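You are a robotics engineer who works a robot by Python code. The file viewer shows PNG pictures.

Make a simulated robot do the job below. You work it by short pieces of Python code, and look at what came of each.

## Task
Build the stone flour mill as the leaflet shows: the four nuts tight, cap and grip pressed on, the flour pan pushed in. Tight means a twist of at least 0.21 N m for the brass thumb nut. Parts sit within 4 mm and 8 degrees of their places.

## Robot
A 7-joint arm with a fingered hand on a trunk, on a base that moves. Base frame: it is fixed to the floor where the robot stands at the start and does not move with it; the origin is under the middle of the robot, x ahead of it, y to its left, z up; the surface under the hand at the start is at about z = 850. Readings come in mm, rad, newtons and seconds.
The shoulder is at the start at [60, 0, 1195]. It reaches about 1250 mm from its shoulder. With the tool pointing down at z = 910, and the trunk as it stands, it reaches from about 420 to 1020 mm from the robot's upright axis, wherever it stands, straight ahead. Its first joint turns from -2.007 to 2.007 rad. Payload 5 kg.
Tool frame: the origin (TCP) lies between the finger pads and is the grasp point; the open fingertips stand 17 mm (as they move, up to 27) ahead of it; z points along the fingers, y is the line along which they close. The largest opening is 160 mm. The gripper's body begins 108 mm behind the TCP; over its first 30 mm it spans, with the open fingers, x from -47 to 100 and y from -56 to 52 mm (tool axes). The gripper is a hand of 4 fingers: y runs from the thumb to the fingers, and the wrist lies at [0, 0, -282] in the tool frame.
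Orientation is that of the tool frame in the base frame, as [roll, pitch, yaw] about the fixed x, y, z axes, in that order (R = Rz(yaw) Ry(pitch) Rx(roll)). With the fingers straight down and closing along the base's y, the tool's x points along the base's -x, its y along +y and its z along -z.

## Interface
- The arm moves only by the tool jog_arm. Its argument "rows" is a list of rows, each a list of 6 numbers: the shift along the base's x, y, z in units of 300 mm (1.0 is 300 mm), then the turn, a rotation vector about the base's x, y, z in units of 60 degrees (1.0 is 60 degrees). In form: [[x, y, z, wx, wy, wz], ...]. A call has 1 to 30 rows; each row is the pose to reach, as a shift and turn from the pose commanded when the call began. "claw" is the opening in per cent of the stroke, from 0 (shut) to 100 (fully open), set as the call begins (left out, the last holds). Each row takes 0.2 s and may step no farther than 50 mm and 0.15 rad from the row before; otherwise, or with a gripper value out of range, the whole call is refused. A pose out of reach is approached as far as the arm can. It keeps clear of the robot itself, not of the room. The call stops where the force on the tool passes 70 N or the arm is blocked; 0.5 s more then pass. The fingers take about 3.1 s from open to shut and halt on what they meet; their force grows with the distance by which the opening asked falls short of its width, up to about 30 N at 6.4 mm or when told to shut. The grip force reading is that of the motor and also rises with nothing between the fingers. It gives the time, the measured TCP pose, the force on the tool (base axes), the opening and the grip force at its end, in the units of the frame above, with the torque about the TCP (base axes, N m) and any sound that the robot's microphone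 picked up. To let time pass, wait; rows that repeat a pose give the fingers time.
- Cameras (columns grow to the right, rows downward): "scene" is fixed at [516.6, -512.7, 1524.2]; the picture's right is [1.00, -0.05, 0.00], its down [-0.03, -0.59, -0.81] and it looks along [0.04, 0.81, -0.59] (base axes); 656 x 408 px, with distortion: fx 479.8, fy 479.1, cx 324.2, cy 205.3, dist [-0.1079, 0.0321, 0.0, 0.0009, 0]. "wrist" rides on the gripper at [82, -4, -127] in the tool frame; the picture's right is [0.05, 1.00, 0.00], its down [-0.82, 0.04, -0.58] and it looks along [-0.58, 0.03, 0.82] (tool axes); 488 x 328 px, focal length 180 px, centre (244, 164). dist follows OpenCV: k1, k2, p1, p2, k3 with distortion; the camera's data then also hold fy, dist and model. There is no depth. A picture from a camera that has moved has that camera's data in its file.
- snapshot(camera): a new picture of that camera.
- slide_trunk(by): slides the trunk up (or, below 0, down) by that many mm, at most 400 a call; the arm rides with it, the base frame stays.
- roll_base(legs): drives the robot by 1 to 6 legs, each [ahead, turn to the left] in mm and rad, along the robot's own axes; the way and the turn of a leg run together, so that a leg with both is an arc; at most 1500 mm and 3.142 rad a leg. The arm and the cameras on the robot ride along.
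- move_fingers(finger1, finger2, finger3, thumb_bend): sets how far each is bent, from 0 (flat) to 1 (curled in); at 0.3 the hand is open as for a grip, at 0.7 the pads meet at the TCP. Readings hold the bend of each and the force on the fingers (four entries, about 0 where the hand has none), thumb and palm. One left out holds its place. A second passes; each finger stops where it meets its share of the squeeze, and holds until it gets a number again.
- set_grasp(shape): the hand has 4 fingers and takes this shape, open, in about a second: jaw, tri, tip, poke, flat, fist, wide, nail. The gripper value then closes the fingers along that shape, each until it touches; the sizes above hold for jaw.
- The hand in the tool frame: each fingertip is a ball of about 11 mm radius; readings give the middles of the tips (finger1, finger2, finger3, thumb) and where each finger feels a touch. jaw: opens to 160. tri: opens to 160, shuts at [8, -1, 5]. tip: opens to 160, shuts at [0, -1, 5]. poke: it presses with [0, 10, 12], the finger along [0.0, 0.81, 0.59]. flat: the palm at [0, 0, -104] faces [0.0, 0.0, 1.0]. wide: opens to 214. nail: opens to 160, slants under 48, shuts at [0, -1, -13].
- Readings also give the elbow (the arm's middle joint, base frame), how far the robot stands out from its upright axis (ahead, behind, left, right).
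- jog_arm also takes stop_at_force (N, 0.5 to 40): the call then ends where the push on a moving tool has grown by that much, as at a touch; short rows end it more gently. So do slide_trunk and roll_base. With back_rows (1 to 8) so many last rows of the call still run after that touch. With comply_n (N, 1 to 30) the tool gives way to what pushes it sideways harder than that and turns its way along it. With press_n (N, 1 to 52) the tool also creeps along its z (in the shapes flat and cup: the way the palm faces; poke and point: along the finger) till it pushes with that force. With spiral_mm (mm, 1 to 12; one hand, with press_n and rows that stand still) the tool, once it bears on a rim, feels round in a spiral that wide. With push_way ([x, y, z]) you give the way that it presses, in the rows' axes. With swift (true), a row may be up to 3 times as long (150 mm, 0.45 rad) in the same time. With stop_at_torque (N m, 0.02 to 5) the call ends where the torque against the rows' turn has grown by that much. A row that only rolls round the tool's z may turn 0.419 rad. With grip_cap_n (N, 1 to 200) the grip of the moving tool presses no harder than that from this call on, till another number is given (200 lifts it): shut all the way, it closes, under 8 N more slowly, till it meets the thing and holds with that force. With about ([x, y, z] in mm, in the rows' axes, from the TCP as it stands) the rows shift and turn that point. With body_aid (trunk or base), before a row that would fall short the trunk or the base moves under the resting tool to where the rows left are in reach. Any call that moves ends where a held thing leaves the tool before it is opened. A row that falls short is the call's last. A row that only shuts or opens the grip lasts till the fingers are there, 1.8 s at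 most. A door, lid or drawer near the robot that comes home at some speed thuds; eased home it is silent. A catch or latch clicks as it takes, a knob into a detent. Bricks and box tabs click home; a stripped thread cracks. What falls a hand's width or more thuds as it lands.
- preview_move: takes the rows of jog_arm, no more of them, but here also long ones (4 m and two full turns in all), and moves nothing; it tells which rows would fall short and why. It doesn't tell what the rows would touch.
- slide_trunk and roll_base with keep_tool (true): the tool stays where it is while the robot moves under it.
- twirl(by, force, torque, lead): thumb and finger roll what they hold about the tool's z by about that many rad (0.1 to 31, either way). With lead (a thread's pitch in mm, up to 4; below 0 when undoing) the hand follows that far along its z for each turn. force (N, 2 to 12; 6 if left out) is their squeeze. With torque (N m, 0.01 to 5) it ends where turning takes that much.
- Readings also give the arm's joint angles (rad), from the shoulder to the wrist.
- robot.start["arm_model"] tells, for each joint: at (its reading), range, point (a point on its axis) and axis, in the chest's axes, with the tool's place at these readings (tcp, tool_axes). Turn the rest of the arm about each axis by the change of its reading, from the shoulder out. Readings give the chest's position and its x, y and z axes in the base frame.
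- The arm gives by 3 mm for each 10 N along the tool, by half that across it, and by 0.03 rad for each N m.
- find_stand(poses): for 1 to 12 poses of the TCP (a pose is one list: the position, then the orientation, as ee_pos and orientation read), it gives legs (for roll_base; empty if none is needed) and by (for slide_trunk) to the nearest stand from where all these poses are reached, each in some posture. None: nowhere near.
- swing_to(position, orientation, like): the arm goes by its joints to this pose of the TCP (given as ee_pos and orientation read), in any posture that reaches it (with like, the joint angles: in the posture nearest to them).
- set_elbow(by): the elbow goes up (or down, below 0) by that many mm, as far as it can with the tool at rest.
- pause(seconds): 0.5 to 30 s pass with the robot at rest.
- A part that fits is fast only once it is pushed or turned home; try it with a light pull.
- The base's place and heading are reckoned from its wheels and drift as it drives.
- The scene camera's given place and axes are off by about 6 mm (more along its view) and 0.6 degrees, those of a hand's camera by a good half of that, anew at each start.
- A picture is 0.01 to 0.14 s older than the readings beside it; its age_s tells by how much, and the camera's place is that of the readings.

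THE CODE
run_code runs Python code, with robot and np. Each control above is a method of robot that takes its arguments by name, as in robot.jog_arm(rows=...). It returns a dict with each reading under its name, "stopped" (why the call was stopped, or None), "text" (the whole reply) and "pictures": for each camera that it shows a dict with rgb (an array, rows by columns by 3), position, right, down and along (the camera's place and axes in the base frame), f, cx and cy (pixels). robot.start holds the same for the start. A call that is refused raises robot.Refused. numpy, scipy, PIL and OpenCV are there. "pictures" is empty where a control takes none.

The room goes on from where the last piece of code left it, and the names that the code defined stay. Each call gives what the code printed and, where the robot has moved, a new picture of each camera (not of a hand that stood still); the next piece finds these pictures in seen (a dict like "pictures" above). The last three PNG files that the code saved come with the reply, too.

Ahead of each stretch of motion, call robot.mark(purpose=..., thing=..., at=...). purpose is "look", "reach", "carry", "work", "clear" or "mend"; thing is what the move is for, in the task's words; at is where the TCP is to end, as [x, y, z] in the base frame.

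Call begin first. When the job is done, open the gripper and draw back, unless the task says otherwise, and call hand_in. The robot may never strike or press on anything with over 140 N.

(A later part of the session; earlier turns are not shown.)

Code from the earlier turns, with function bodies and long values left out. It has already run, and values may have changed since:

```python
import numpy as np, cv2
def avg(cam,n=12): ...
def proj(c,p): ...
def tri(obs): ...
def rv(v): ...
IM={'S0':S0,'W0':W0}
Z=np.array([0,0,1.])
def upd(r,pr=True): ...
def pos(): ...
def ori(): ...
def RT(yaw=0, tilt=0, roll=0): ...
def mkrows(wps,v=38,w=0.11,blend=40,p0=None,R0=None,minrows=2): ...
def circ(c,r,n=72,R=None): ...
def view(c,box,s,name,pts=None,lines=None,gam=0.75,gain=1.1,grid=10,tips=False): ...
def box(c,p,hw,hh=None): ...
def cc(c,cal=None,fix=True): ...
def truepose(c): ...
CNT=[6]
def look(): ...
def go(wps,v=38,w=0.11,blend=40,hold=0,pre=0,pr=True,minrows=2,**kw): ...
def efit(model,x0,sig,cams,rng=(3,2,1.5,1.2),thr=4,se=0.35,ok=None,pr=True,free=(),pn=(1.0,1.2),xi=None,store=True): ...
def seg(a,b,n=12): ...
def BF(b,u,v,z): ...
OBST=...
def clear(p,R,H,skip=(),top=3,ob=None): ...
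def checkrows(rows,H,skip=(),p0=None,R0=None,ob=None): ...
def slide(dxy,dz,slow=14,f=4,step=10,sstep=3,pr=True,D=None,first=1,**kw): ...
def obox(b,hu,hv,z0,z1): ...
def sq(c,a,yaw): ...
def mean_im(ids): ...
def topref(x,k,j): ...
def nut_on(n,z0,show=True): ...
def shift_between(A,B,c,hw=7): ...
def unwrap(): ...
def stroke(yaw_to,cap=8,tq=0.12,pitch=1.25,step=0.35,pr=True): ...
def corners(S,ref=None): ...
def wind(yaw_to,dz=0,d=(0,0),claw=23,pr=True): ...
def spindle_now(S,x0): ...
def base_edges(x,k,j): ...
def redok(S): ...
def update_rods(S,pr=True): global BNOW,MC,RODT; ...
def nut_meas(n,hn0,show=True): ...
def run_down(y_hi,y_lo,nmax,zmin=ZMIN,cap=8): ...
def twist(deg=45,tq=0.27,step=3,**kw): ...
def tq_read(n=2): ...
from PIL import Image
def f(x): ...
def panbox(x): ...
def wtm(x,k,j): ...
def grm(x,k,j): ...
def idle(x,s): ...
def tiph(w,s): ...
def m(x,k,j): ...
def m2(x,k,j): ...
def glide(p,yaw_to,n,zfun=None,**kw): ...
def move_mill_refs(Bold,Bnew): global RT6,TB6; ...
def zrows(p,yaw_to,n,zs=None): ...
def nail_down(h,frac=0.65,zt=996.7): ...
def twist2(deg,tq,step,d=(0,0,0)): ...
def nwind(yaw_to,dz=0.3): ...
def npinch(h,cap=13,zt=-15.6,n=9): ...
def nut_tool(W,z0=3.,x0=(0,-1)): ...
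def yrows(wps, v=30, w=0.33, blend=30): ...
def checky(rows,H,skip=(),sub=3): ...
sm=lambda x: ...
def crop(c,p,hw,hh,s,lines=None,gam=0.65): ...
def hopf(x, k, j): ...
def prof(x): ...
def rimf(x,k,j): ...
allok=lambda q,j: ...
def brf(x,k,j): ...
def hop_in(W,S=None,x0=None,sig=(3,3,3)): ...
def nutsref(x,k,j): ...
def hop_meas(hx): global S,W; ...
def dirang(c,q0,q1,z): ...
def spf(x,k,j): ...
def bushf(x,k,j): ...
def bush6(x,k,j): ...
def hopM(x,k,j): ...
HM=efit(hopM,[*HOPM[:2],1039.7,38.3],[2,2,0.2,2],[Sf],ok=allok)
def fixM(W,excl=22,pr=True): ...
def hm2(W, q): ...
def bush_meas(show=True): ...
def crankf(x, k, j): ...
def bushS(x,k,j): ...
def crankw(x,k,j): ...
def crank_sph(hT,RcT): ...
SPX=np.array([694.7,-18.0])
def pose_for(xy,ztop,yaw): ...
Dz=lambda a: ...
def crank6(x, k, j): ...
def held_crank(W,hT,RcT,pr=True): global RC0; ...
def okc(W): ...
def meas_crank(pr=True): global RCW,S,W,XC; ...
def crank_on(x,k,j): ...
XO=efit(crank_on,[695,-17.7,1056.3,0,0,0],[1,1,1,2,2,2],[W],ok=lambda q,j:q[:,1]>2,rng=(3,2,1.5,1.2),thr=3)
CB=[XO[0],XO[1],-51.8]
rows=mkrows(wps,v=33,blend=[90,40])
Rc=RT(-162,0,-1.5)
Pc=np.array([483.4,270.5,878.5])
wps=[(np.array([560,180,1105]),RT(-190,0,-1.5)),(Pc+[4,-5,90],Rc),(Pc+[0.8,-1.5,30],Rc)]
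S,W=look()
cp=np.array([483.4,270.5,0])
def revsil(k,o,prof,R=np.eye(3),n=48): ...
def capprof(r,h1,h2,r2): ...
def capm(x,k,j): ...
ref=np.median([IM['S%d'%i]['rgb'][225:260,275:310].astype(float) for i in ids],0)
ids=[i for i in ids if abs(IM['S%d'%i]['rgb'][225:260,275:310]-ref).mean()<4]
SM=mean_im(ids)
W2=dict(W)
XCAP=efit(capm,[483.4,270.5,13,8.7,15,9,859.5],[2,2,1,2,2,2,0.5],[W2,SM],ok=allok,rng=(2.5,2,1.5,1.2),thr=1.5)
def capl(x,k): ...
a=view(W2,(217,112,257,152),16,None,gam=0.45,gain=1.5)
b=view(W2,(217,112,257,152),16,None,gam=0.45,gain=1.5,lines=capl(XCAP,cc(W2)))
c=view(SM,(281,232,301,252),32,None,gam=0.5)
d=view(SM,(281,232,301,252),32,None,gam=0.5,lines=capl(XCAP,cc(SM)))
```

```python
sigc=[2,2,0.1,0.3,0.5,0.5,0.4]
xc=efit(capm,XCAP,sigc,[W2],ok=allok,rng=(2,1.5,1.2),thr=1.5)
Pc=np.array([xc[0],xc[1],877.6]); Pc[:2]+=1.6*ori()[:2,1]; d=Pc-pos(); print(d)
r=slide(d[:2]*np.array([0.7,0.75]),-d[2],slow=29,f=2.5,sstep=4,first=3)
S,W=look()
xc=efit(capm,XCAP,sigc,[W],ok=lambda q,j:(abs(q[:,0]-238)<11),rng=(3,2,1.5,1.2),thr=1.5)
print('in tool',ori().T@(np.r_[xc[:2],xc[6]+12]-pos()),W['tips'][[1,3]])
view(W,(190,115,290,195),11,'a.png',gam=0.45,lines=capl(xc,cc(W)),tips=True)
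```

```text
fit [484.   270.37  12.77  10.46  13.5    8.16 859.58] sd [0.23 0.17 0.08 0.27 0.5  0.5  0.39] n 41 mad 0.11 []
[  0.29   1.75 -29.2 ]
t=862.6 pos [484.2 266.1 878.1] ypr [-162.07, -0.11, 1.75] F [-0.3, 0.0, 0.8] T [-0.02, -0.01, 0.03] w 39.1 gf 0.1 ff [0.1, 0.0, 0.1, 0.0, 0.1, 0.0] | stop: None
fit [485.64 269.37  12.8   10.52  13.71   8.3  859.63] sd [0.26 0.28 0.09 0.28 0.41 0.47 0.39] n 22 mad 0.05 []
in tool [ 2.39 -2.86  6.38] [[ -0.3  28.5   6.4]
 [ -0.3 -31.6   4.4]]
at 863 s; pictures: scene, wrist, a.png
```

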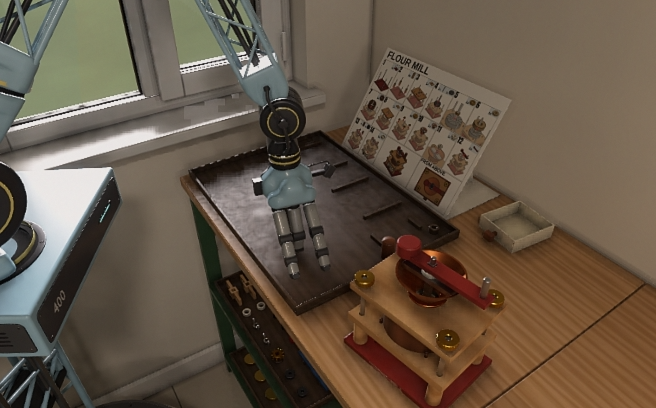

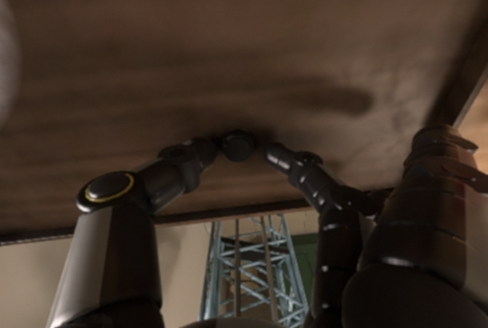

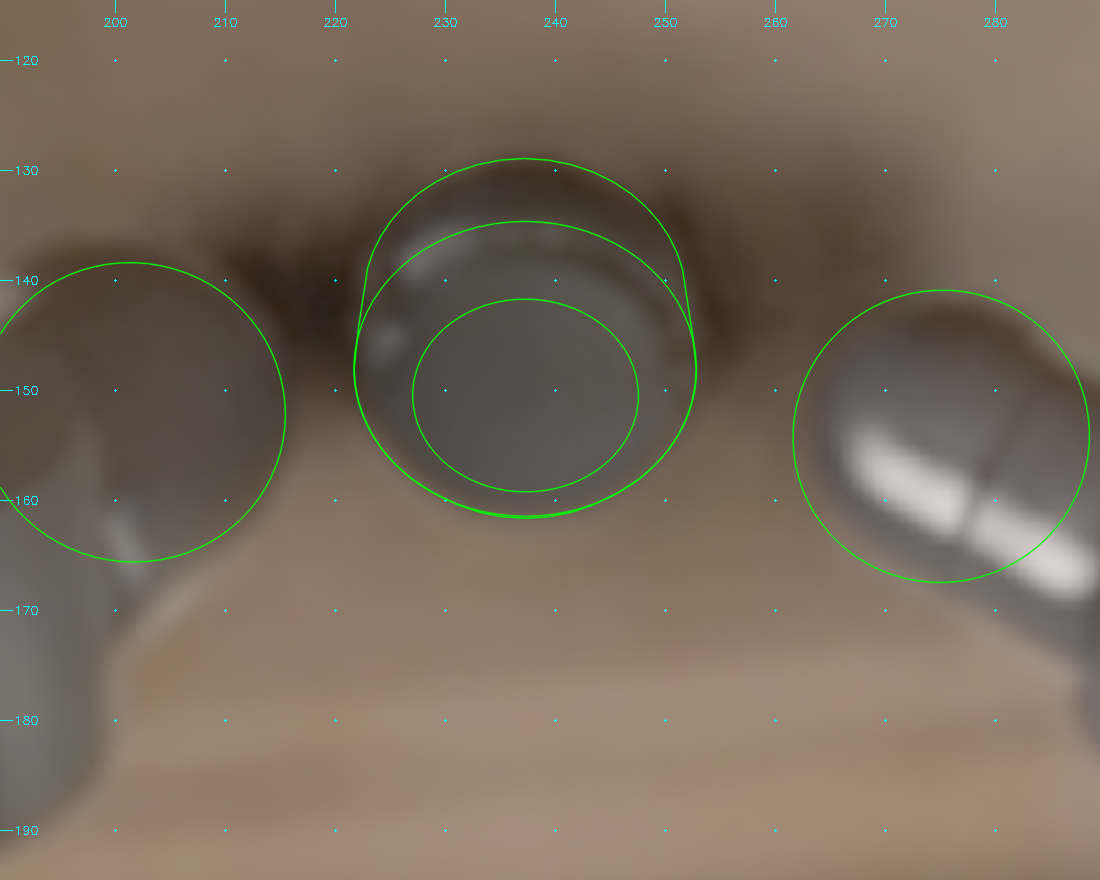

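```python
d=ori()@np.array([2.7,-1.3,0])*0.7
r=slide(d[:2],2.0,slow=2,f=1.5,sstep=0.7,first=0.3)
S,W=look()
xc=efit(capm,xc,sigc,[W],ok=lambda q,j:(abs(q[:,0]-238)<11),rng=(3,2,1.5,1.2),thr=1.5)
print('in tool',ori().T@(np.r_[xc[:2],xc[6]+12]-pos()),W['tips'][[1,3]])
view(W,(190,115,290,195),11,'a.png',gam=0.45,lines=capl(xc,cc(W)),tips=True)
```

```text
t=863.8 pos [485.3 268.8 876.3] ypr [-162.07, -0.06, 1.75] F [0.5, -0.6, 0.7] T [0.02, -0.03, 0.01] w 39.1 gf 0.1 ff [0.0, 0.0, 0.0, 0.0, 0.7, 0.0] | stop: stopped in row 3: the force on the tool changed by as much as was asked; the commanded pose now lies on the row's line, as far along as the tool got
    {'touch': [None, None, None, [1.1, -35.1, 18.9]]}
fit [485.54 270.32  12.8   10.5   13.76   8.33 859.62] sd [0.27 0.31 0.09 0.29 0.41 0.47 0.39] n 21 mad 0.09 []
in tool [ 0.7  -1.51  4.63] [[ -0.3  28.5   6.4]
 [ -0.3 -31.6   4.4]]
at 864 s; pictures: scene, wrist, a.png
```

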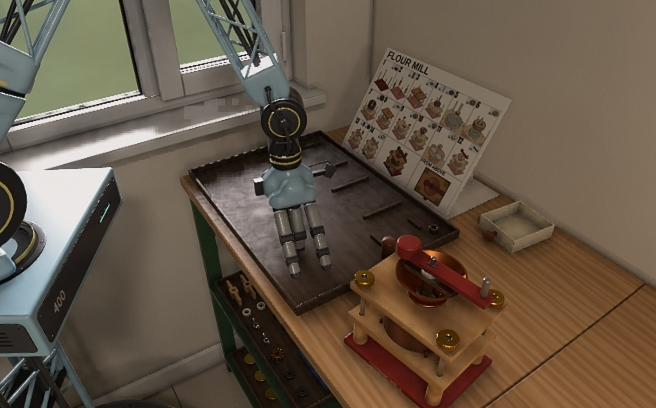

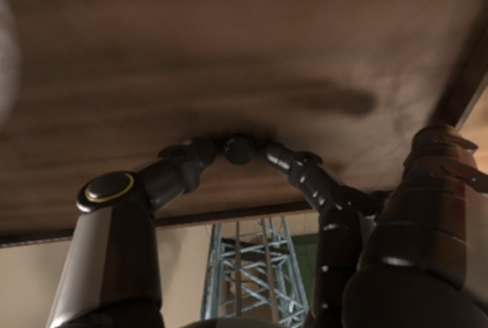

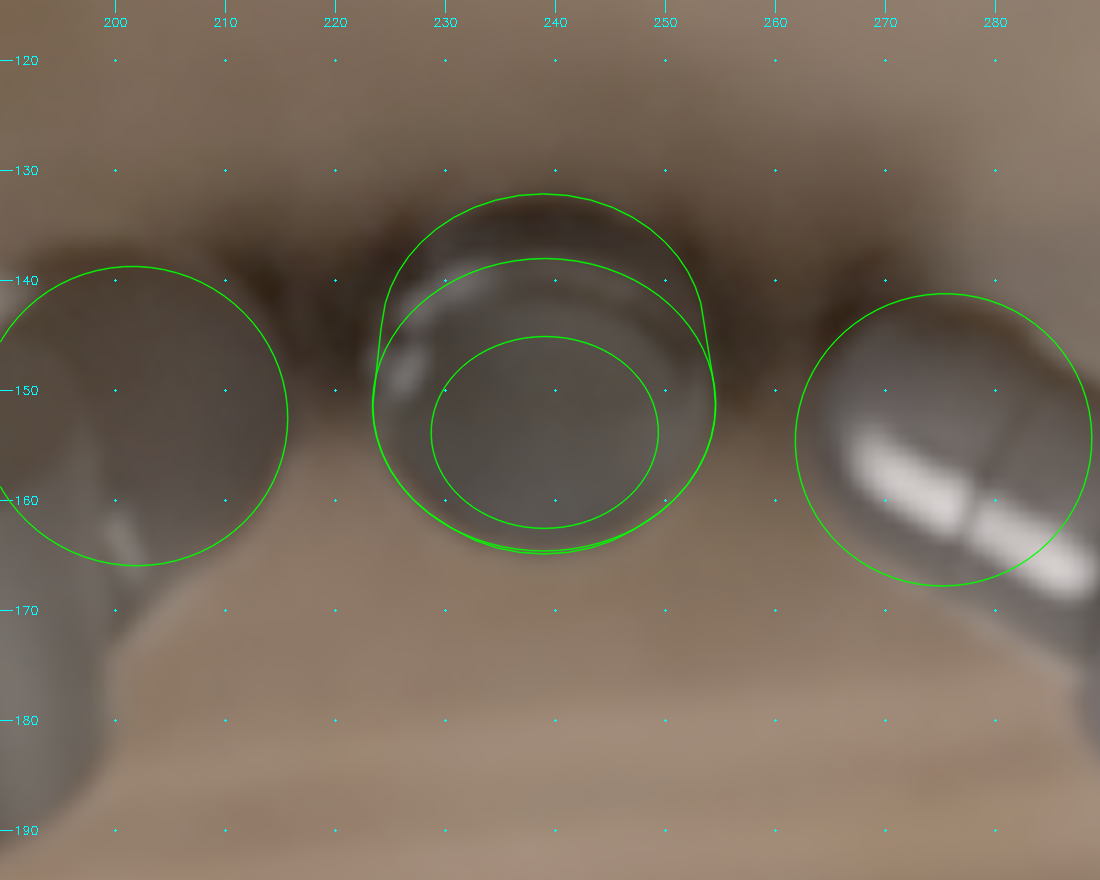

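```python
r=upd(robot.jog_arm(rows=[[0,0,0.1/300,0,0,0]]*5,claw=0,grip_cap_n=6))
print(r['fingertips'])
S,W=look()
xc[6]=857.0
xc=efit(capm,xc,sigc,[W],ok=lambda q,j:(abs(q[:,0]-238)<11),rng=(3,2,1.5,1.2),thr=1.5)
print('in tool',ori().T@(np.r_[xc[:2],xc[6]+12]-pos()),W['tips'][[1,3]])
view(W,(190,115,290,195),11,'a.png',gam=0.45,lines=capl(xc,cc(W)),tips=True)
```

```text
t=866.1 pos [485.1 269.2 878.3] ypr [-162.07, -0.11, 1.75] F [-0.08, -0.2, 0.19] T [-0.03, 0.02, 0.01] w 22.5 gf 6.0 ff [0.1, 3.5, 0.1, 0.1, 3.5, 0.0] | stop: None
    {'touch': [None, [0.8, 10.8, 7.6], None, [0.1, -14.1, 7.4]]}
[[30.0, 100.9, 1.8], [-0.1, 19.8, 4.7], [-29.8, 102.4, 2.4], [0.3, -23.6, 4.5]]
fit [483.61 269.72  12.88  10.58  14.29   8.69 857.22] sd [0.28 0.27 0.09 0.29 0.42 0.47 0.39] n 24 mad 0.13 []
in tool [-1.24 -1.23  9.05] [[ -0.1  19.8   4.7]
 [  0.3 -23.6   4.5]]
at 866 s; pictures: scene, wrist, a.png
```

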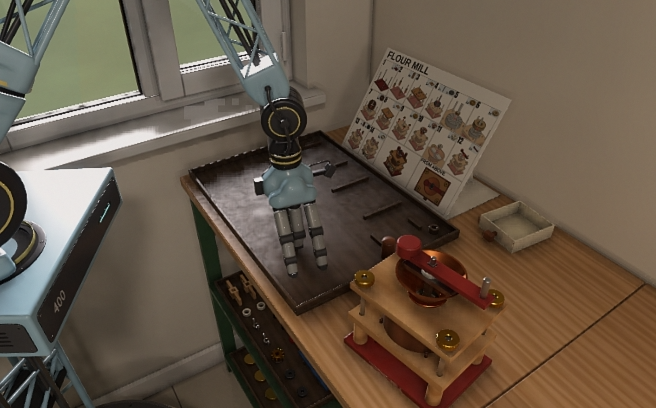

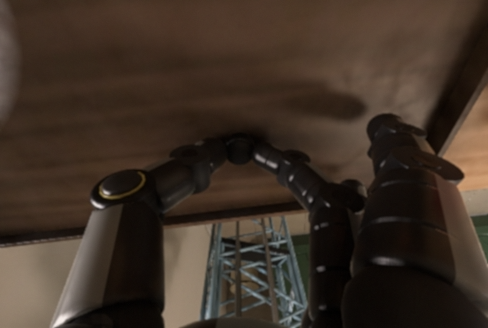

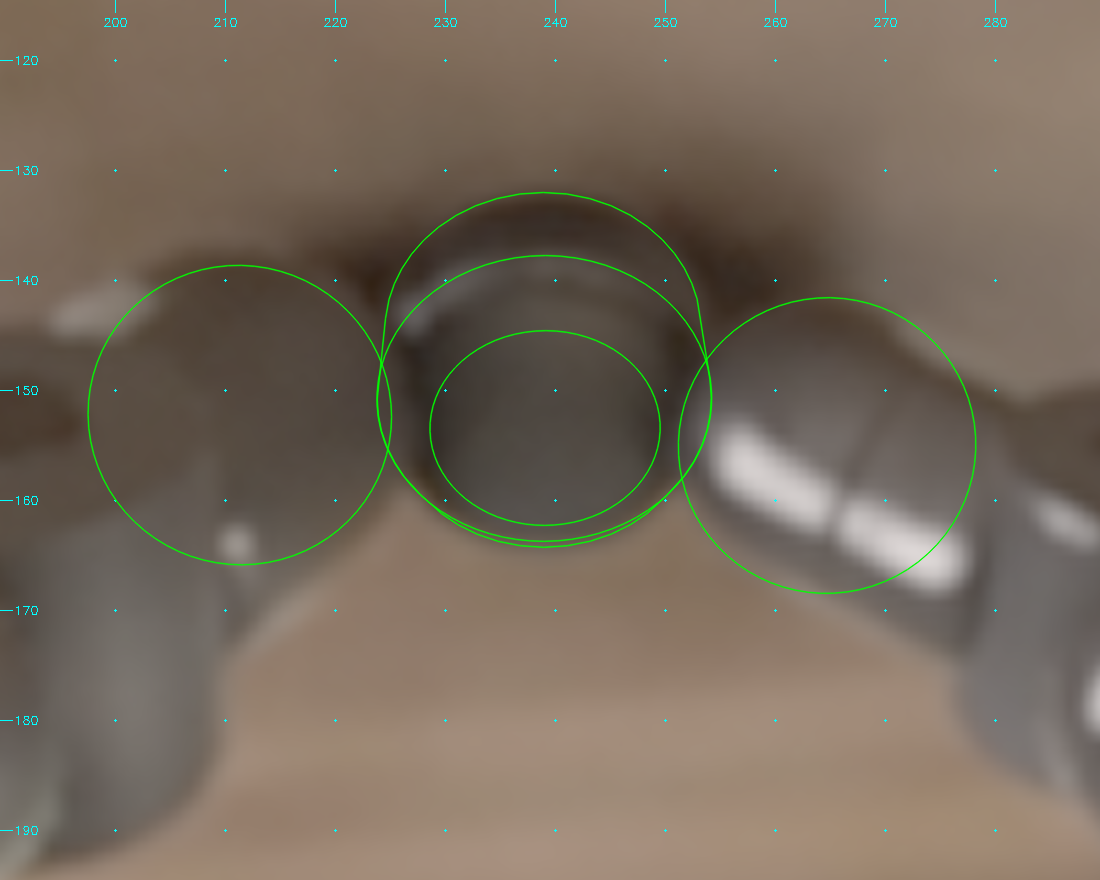

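```python
W0=W
robot.mark(purpose='carry',thing='cap',at=[696,-17,1076])
r=upd(robot.jog_arm(rows=[[0,0,z/300,0,0,0] for z in (3,9,18,28)]))
S,W=look(); print(W['tips'][[1,3]])
a=view(W0,(214,125,264,175),14,None,gam=0.45,gain=1.4); b=view(W,(214,125,264,175),14,None,gam=0.45,gain=1.4)
Image.fromarray(np.hstack([a,b])).save('a.png')
```

```text
t=867.4 pos [486.2 269.  907.6] ypr [-162.18, -0.06, 1.75] F [-0.1, 0.4, 0.5] T [-0.04, 0.0, 0.0] w 22.5 gf 5.2 ff [0.0, 3.4, 0.0, 0.1, 3.5, 0.0] | stop: None
    {'touch': [None, [1.1, 11.2, 8.1], None, [0.7, -12.9, 7.1]]}
[[ -0.1  19.8   4.7]
 [  0.3 -23.6   4.5]]
at 867 s; pictures: scene, wrist, a.png
```

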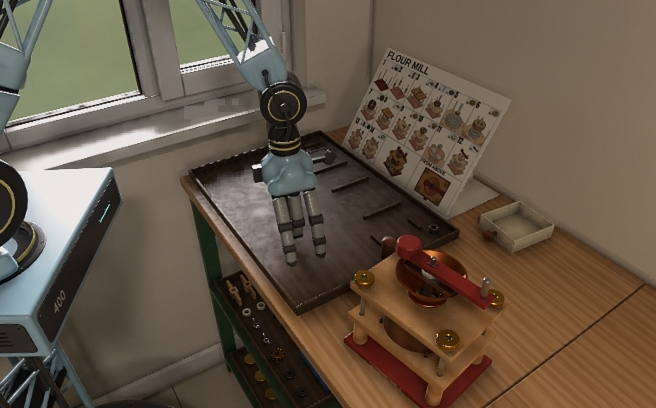

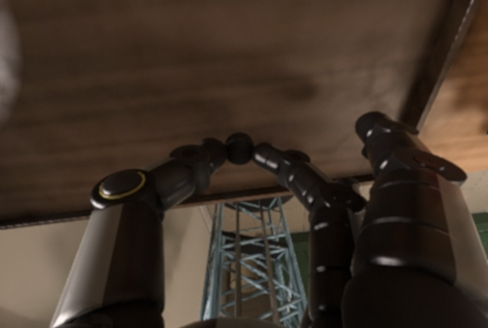

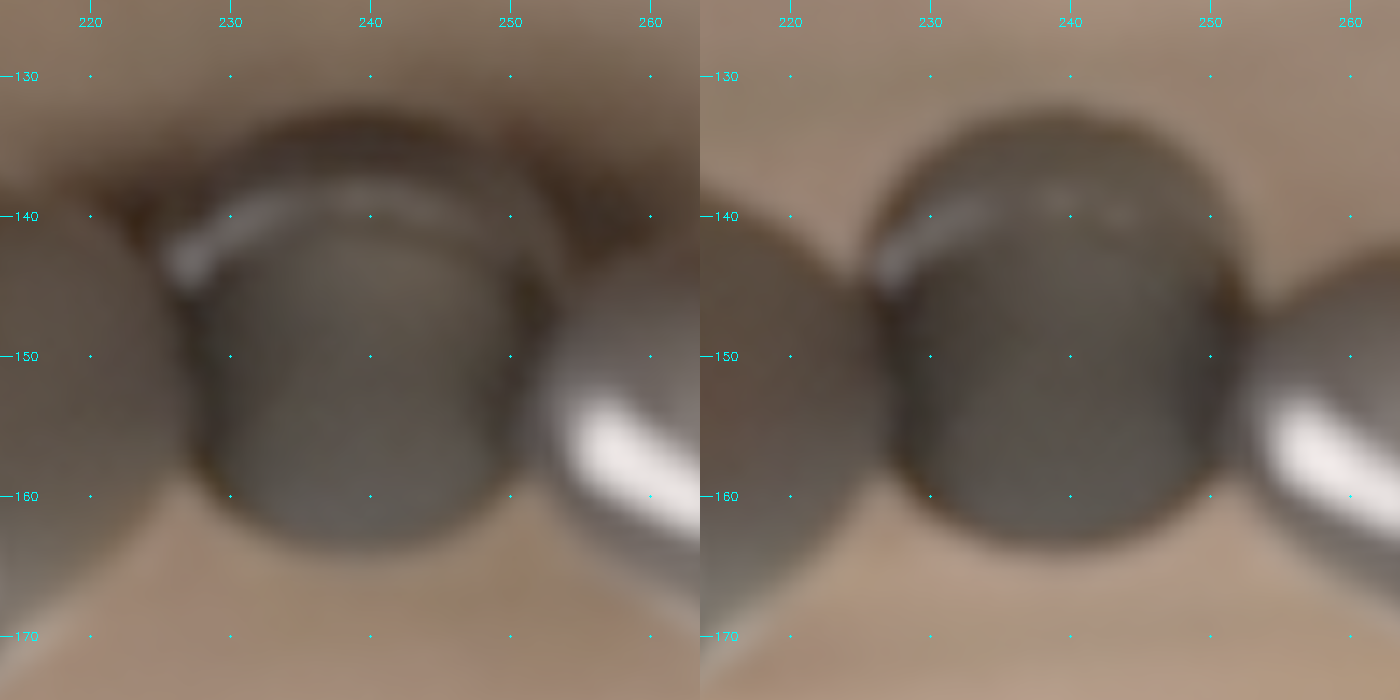

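```python
cT=np.array([-0.5,-1.5,19.6])
Rh=RT(-231.7,0,-1.5); ph=np.r_[SPX,1069.4+15]-Rh@cT; print(ph)
HCAP=np.vstack([tiph(22,1),[[*cT[:2],13,14.5]]])
wps=[(pos()+[8,-8,120],RT(-172,0,-1.5)),(np.array([590,130,1135]),RT(-205,0,-1.5)),(ph+[-12,16,22],Rh),(ph+[-1,1.2,0],Rh)]
rows=mkrows(wps,v=33,blend=[70,70,30]); print(len(rows),checkrows(rows,HCAP,skip=('cap',)))
print(robot.preview_move(rows=rows)['text'][:200])
r=go(wps,v=33,blend=[70,70,30]); unwrap()
S,W=look()
view(W,(195,90,285,190),10,'a.png',gam=0.55,lines=[circ(np.r_[SPX,1069.4],4),sq(np.r_[SPX,1056.6],5,-51.8)])
view(S,box(S,[695,-18,1075],40,35),12,'b.png',gam=0.6)
```

```text
[ 694.24  -19.   1104.03]
17 [(7.0, 16, 'spindle', [0, -2, 13]), (13.1, 15, 'spindle', [0, -2, 13]), (25.1, 14, 'crankwt', [0, -2, 13])]
every row is in reach
fingertips at the last pose, as now bent (base frame): [[637.0, -100.0, 1101.0], [677.0, -30.0, 1099.0], [597.0, -55.0, 1101.0], [710.0, -4.0, 1099.0]]
t=871.1 pos [ 693.1  -18.2 1102.6] ypr [128.72, -0.06, 1.47] F [-0.4, -0.1, -1.0] T [-0.01, 0.0, -0.03] w 22.2 gf 6.0 ff [0.1, 3.4, 0.1, 0.0, 3.5, 0.0] | stop: None
    {'touch': [None, [-0.2, 10.5, 7.5], None, [0.5, -12.9, 6.4]]}
at 871 s; pictures: scene, wrist, a.png, b.png
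```

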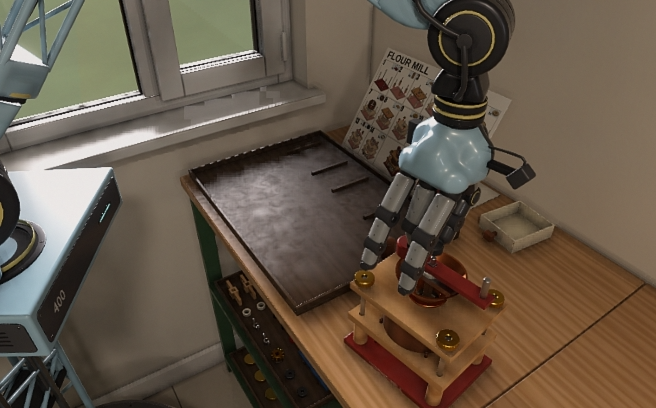

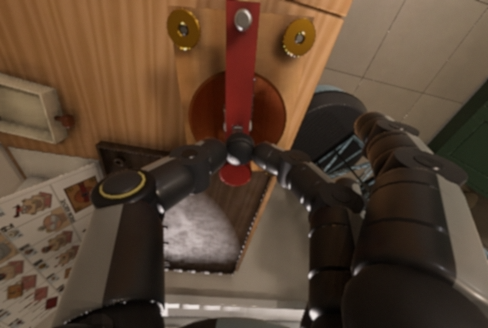

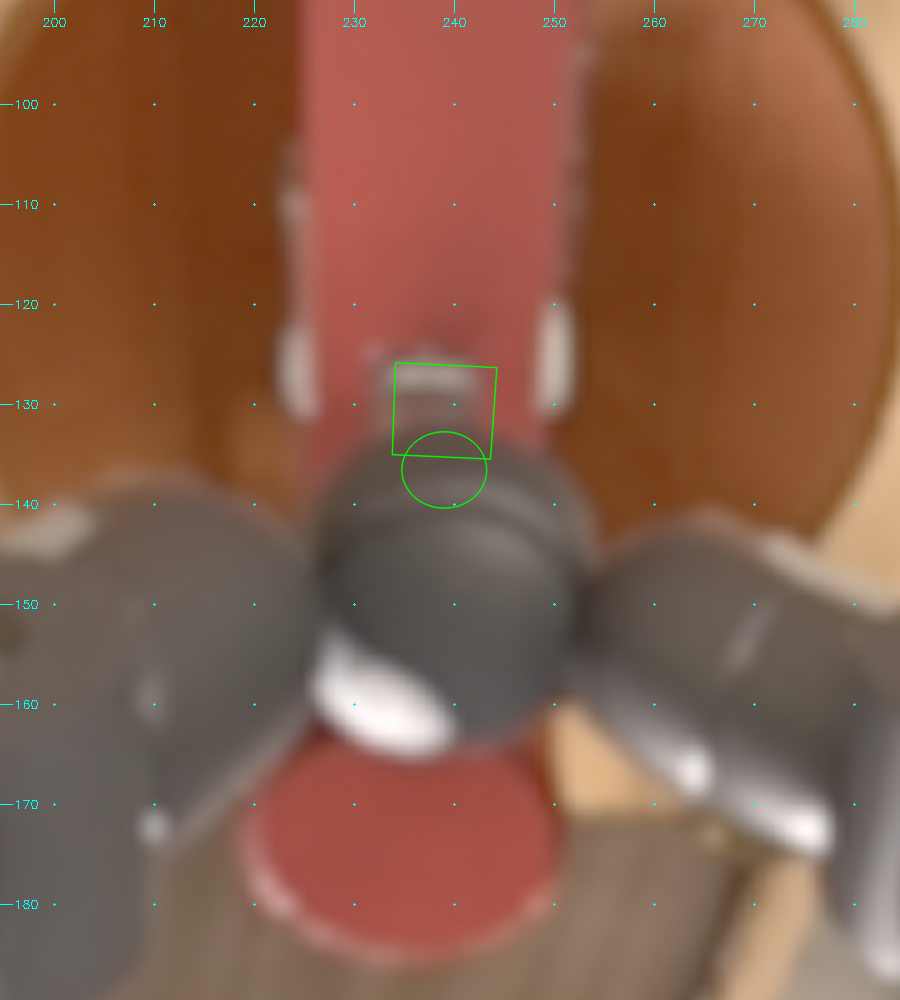

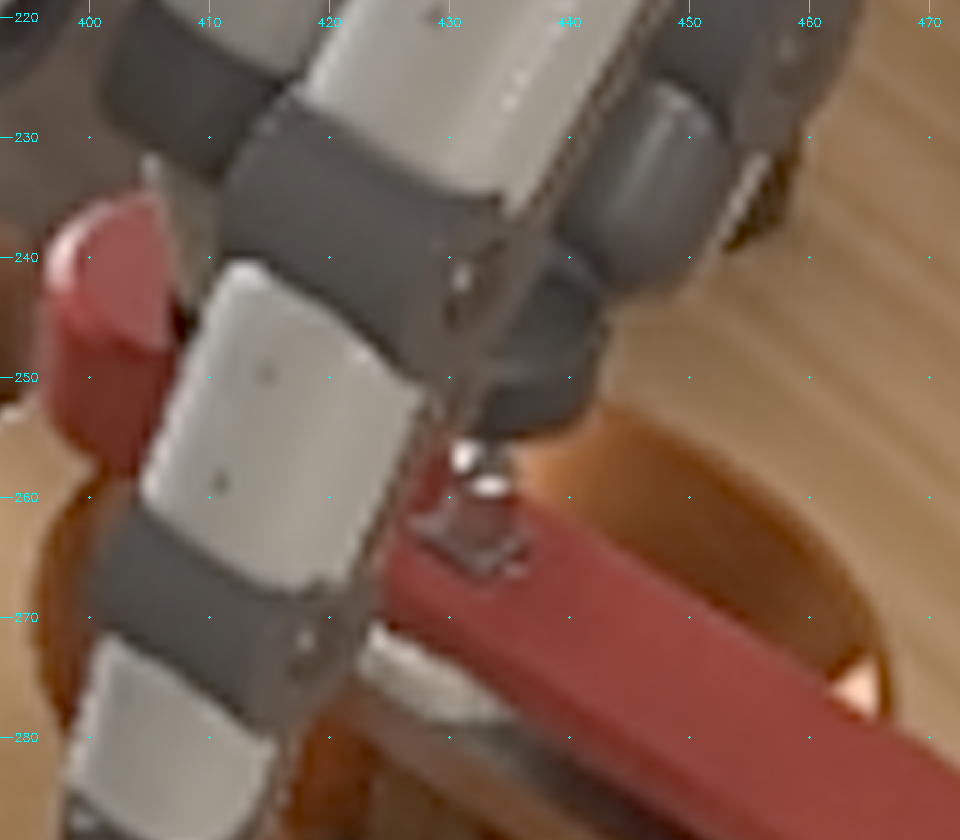

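```python
Wp=[IM['W%d'%i] for i in range(CNT[0]-12,CNT[0]+1) if abs(IM['W%d'%i]['tcp'][2]-1124.5)<1][0]
Sp=[IM['S%d'%i] for i in range(CNT[0]-12,CNT[0]+1) if abs(IM['W%d'%i]['tcp'][2]-1124.5)<1][0]
fixM(W,excl=24)
RC0=Dz(-51.8)
def crank_full(x,k,j):
    R=rv(np.radians(x[3:6]))@RC0; o=np.array(x[:3]); P=lambda u,v,z=0:o+R@np.array([u,v,z],float); hw=12.2;h=5.0
    t=np.linspace(0,2*np.pi,25)
    L=[seg(P(18,s*hw),P(93,s*hw),26) for s in (1,-1)]+[seg(P(97.15,-10),P(97.15,10),8)]
    L+=[np.array([P(85.3+4.9*np.cos(a),4.9*np.sin(a),32.6) for a in t])]
    L+=[np.array([P(-43.5+17.8*np.cos(a),17.8*np.sin(a),14.1) for a in np.radians(np.linspace(100,260,20))])]
    return L
def refs(k): return nutsref([0],k,0)+topref([0],k,0)+hopM(HM,k,0)[:1]
cams=[W,Wp]
XO=efit(lambda x,k,j:crank_full(x,k,j)+refs(k),[694.7,-17.7,1056.3,0,0,0],[1,1,0.7,1,1,2],cams,ok=lambda q,j:(q[:,1]>2)&(hm2(cams[j],q)|(abs(q[:,0]-238)<12)),rng=(2,1.5,1.2),thr=3,free=(0,1),pn=(1.5,1.2))
def spin_l(xy,k): return [circ(np.r_[xy,1069.4],4),circ(np.r_[xy,1057.0],4),sq(np.r_[xy,1057.0],5,-51.8)]
a=view(Wp,(224,100,254,130),20,None,gam=0.6,lines=spin_l(XO[:2],0)); b=view(W,(222,116,252,146),20,None,gam=0.6,lines=spin_l(XO[:2],0))
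c=view(Sp,(418,246,448,276),20,None,gam=0.6,lines=spin_l(XO[:2],0)+crank_full(XO,0,0)); d=view(S,(420,238,450,268),20,None,gam=0.6,lines=spin_l(XO[:2],0))
Image.fromarray(np.vstack([np.hstack([a,b]),np.hstack([c,d])])).save('a.png')
```

```text
fit [0.] sd [1.] n 101 mad 0.25 [[-1.65, -0.47, -0.8]]
fit [ 694.18  -16.86 1055.47    0.6     1.21   -0.01] sd [0.14 0.15 0.38 0.28 0.26 0.1 ] n 385 mad 0.23 [[-1.7, -0.45, -0.55], [-1.06, -0.09, -0.75]]
at 871 s; pictures: a.png
```

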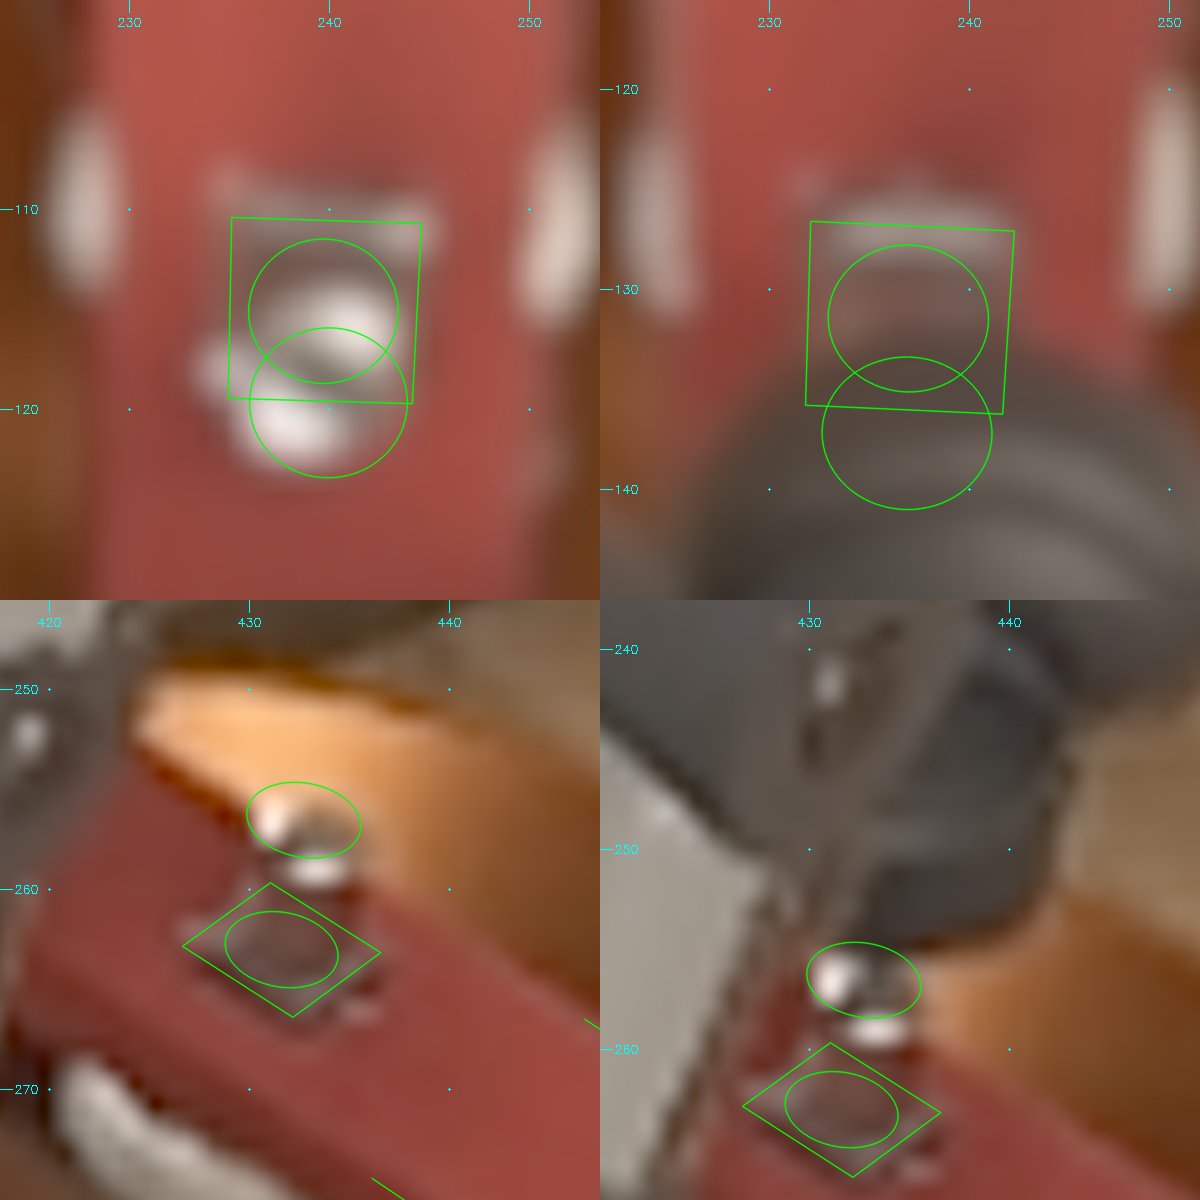

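```python
pt,e=tri([(cc(Wp),(239.3,118.3)),(cc(Sp),(432.5,257.7))]); ps,e2=tri([(cc(Wp),(239.4,114.2)),(cc(Sp),(431.8,263.8))]); print(pt,e,ps,e2)
def caph(x,k,j): return [revsil(k,np.array(x[:3]),capprof(*x[3:7]),rv(np.radians([x[7],x[8],0])),n=72)]
tp,tR=truepose(W); c0=tp+tR@cT
def okcap(q,j):
    if j==0: return (abs(q[:,0]-239)<13.5)&((q[:,1]<143)|((q[:,1]>159)&(q[:,0]>241)&(q[:,0]<248)))
    return (q[:,0]>436)&(q[:,1]>243)
XH=efit(caph,np.r_[c0,12.8,10.5,14.2,8.6,0,0],[1.5,1.5,1,0.25,0.7,0.7,0.7,1.5,1.5],[W,S],ok=okcap,rng=(2,1.5,1.2),thr=2)
print('prior',c0,'in tool',tR.T@(XH[:3]-tp))
a=view(W,(219,128,259,168),16,None,gam=0.6,lines=caph(XH,cc(W),0)); d=view(S,(420,232,452,264),20,None,gam=0.6,lines=caph(XH,cc(S),0)+[circ(pt,4)])
Image.fromarray(np.hstack([a,d])).save('a.png')
```

```text
[ 694.59  -16.52 1066.54] [[0.0, 0.3], [0.2, 0.1]] [ 694.66  -17.02 1055.5 ] [[0.0, 0.0], [0.0, 0.0]]
fit [ 691.98  -17.98 1083.16   12.77   10.45   14.17    8.57   -0.22    0.53] sd [0.25 0.31 0.48 0.18 0.65 0.61 0.66 1.42 1.4 ] n 54 mad 0.16 []
prior [ 691.84  -17.63 1082.41] in tool [-0.14 -1.37 18.85]
at 871 s; pictures: a.png
```

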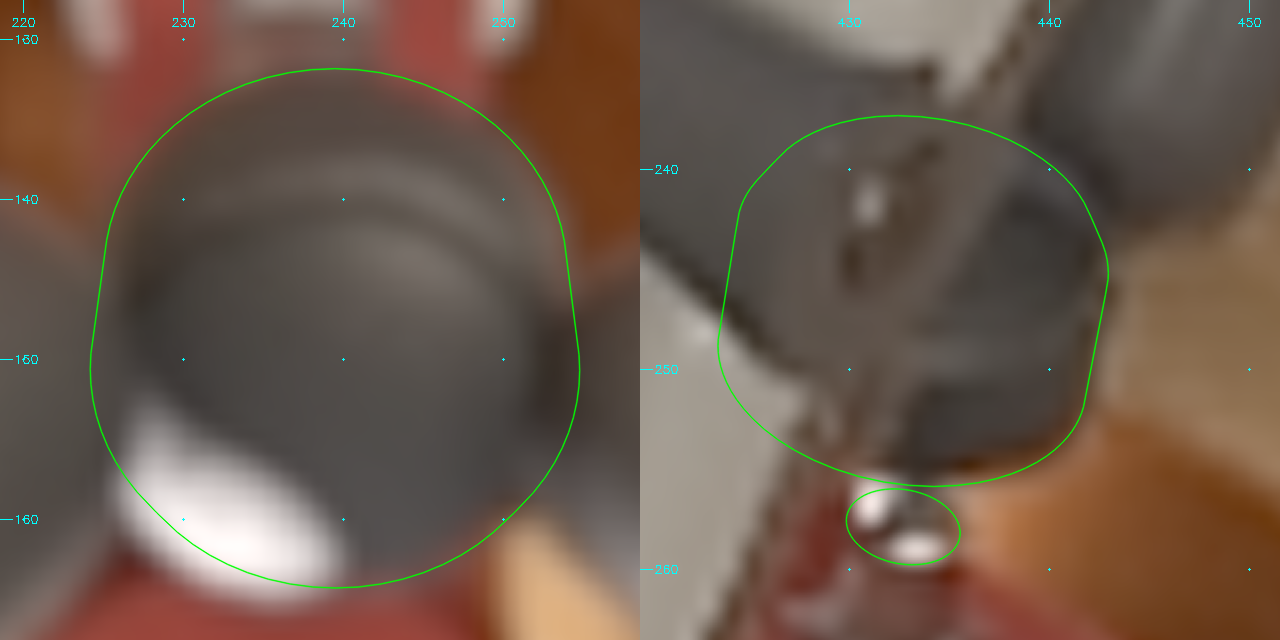

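```python
PIN=np.array([694.62,-16.8,1066.8]); cT=tR.T@(XH[:3]-tp)
def reg_crank(W,ex=24):
    W.pop('fix',None)
    efit(lambda x,k,j:crank_full(XO,k,j)+refs(k),[0.],[1.],[W],ok=lambda q,j:(q[:,1]>2)&(hm2(W,q)|(abs(q[:,0]-238)<12))&(np.linalg.norm(q-[239,149],axis=1)>ex),rng=(3,2,1.5,1.2),thr=3,free=(0,),pn=(1.5,1.2))
def meas_cap():
    global S,W,XH
    S,W=look(); reg_crank(W); tp,tR=truepose(W); c0=tp+tR@cT
    qs=proj(cc(S),c0)
    ok=lambda q,j: okcap(q,0) if j==0 else (q[:,0]>qs[0]+2.5)&(q[:,1]>qs[1]-7)
    XH=efit(caph,np.r_[c0,12.8,10.5,14.2,8.6,0,0],[1,1,1,0.1,0.4,0.4,0.4,2,2],[W,S],ok=ok,rng=(2,1.5,1.2),thr=2,pr=False)
    print('cap by hand',c0.round(2),'fit',XH[:3].round(2),XH[7:].round(1),'to pin',(PIN-XH[:3]).round(2))
    a=view(W,(219,128,259,168),16,None,gam=0.6,lines=caph(XH,cc(W),0)); d=view(S,(418,240,450,272),20,None,gam=0.6,lines=caph(XH,cc(S),0))
    e=view(S,(418,240,450,272),20,None,gam=0.6)
    Image.fromarray(np.hstack([a,d,e])).save('a.png')
r=slide([2.0,0.3],12.5,slow=12,f=2,sstep=3,first=1.5)
meas_cap()
```

```text
t=872.3 pos [ 694.3  -17.4 1091.9] ypr [128.61, 0.0, 1.47] F [0.0, 0.8, -0.1] T [0.0, -0.02, 0.01] w 22.2 gf 6.2 ff [0.1, 3.4, 0.0, 0.0, 3.4, 0.1] | stop: None
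    {'touch': [None, [-0.1, 11.1, 7.6], None, [-0.2, -12.5, 7.2]]}
fit [0.] sd [1.] n 175 mad 0.22 [[-2.69, -0.16, -0.54]]
cap by hand [ 692.22  -16.9  1072.48] fit [ 692.13  -17.   1073.19] [0.9 0.7] to pin [ 2.49  0.2  -6.39]
at 872 s; pictures: scene, wrist, a.png
```

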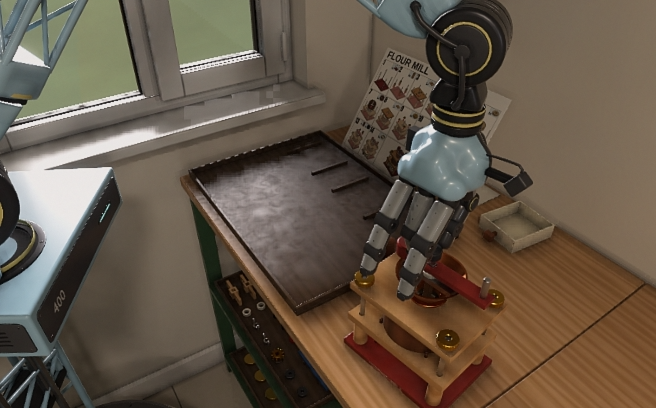

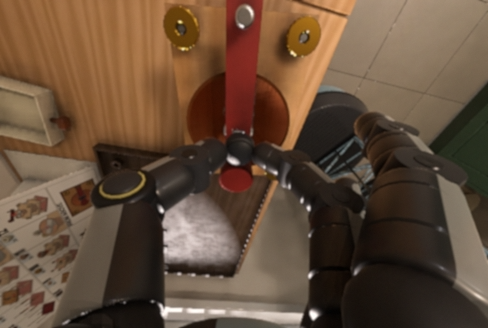

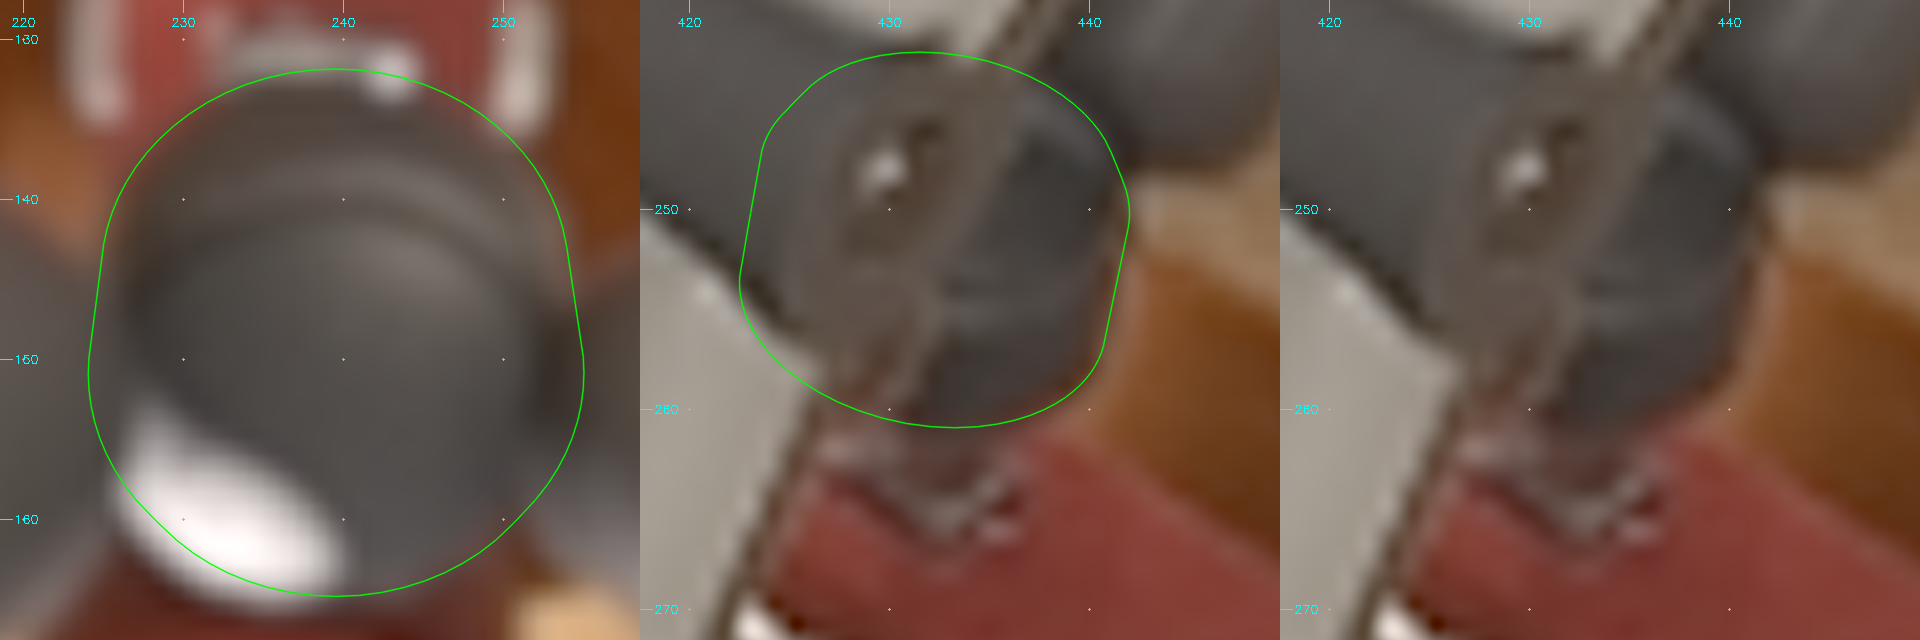

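```python
r=slide([2.3,0.15],3.2,slow=3,f=2,sstep=1.2,first=0.6)
meas_cap()
```

```text
t=873.3 pos [ 696.2  -17.7 1086.9] ypr [128.61, 0.0, 1.47] F [-0.5, -0.6, 0.6] T [-0.02, 0.0, 0.0] w 22.4 gf 6.1 ff [0.1, 3.8, 0.1, 0.0, 3.1, 0.0] | stop: None
    {'touch': [None, [0.2, 12.7, 7.6], None, [-1.1, -11.6, 7.0]]}
fit [0.] sd [1.] n 179 mad 0.23 [[-1.08, 0.31, 1.09]]
cap by hand [ 695.72  -16.72 1069.11] fit [ 695.3   -16.77 1069.48] [0.8 0.2] to pin [-0.68 -0.03 -2.68]
at 873 s; pictures: scene, wrist, a.png
```

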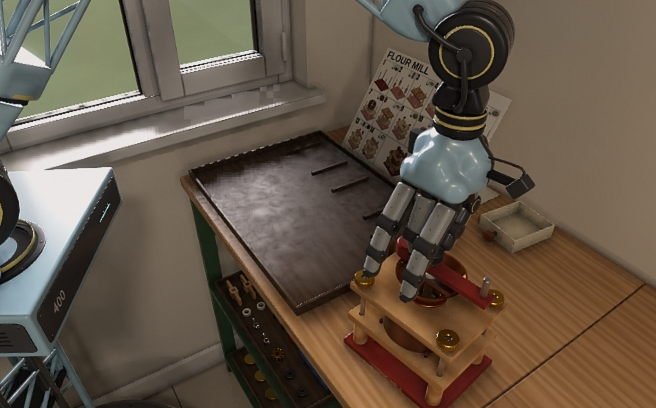

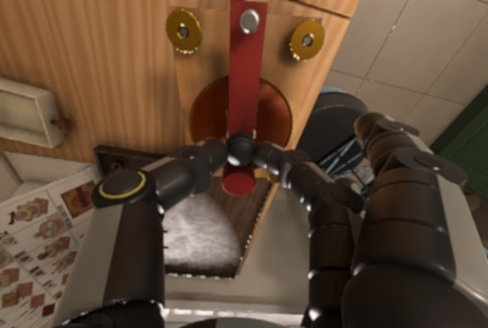

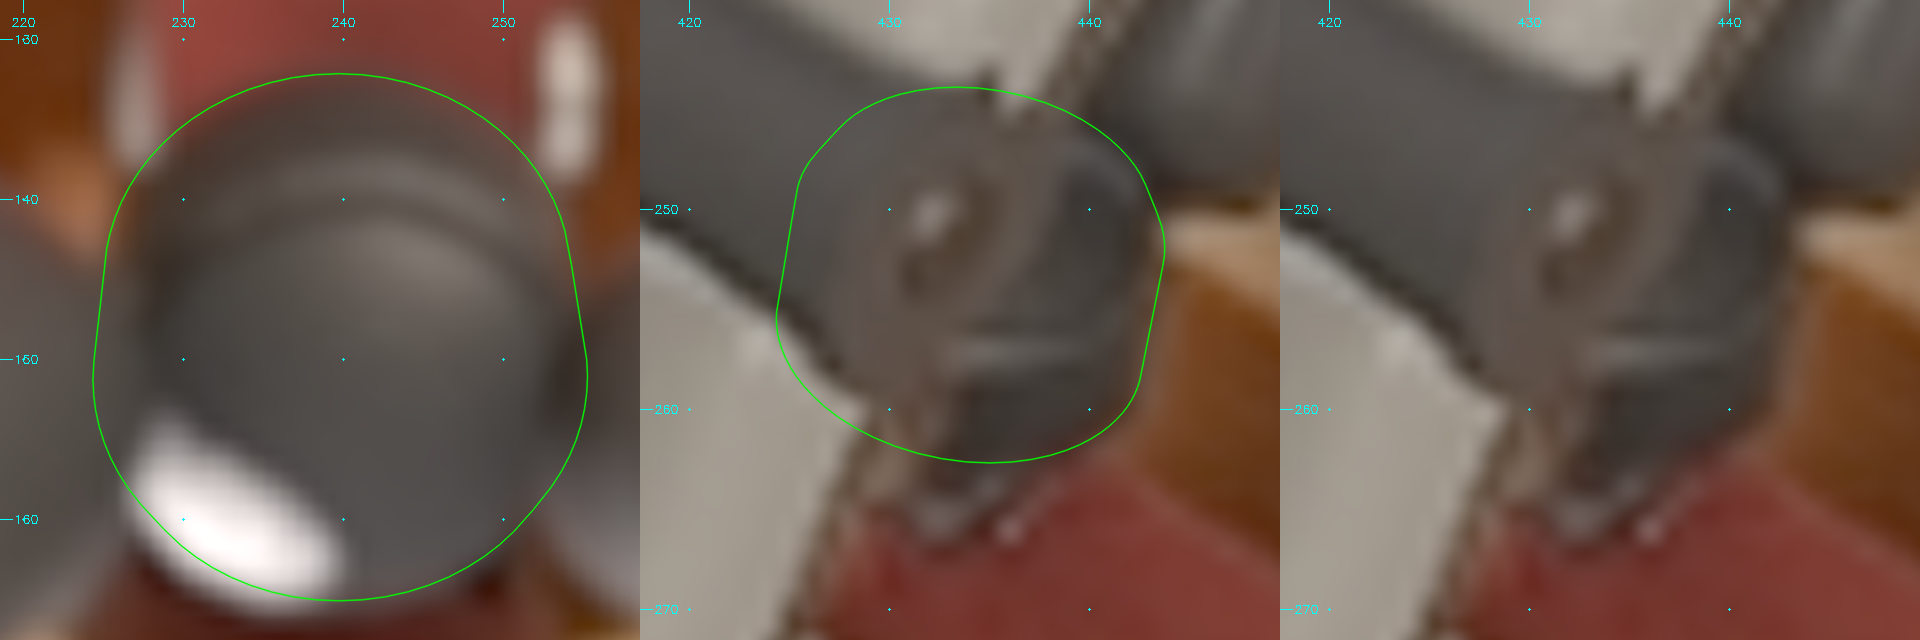

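```python
robot.mark(purpose='work',thing='cap',at=(pos()-[0,0,14]).tolist())
r=slide([-0.35,-0.1],15,slow=15,f=3,sstep=1.2,first=0.8)
print(r['fingertips'])
meas_cap()
```

```text
t=875.9 pos [ 694.8  -17.9 1078.6] ypr [128.72, 0.11, 1.47] F [0.4, -0.1, 3.2] T [0.0, 0.03, 0.01] w 19.2 gf 6.5 ff [0.1, 4.6, 0.0, 0.0, 5.1, 0.0] | stop: stopped in row 10: the force on the tool changed by as much as was asked; the commanded pose now lies on the row's line, as far along as the tool got
    {'touch': [None, [0.7, 10.5, 8.5], None, [-0.3, -12.4, 7.5]]}
[[30.3, 93.3, 3.8], [0.3, 19.3, 6.2], [-29.9, 95.5, 5.3], [-0.1, -20.3, 3.6]]
fit [0.] sd [1.] n 181 mad 0.27 [[-1.06, -0.12, 0.7]]
cap by hand [ 694.36  -17.39 1060.42] fit [ 694.66  -16.81 1060.38] [0.6 0.4] to pin [-0.04  0.01  6.42]
at 876 s; pictures: scene, wrist, a.png
```

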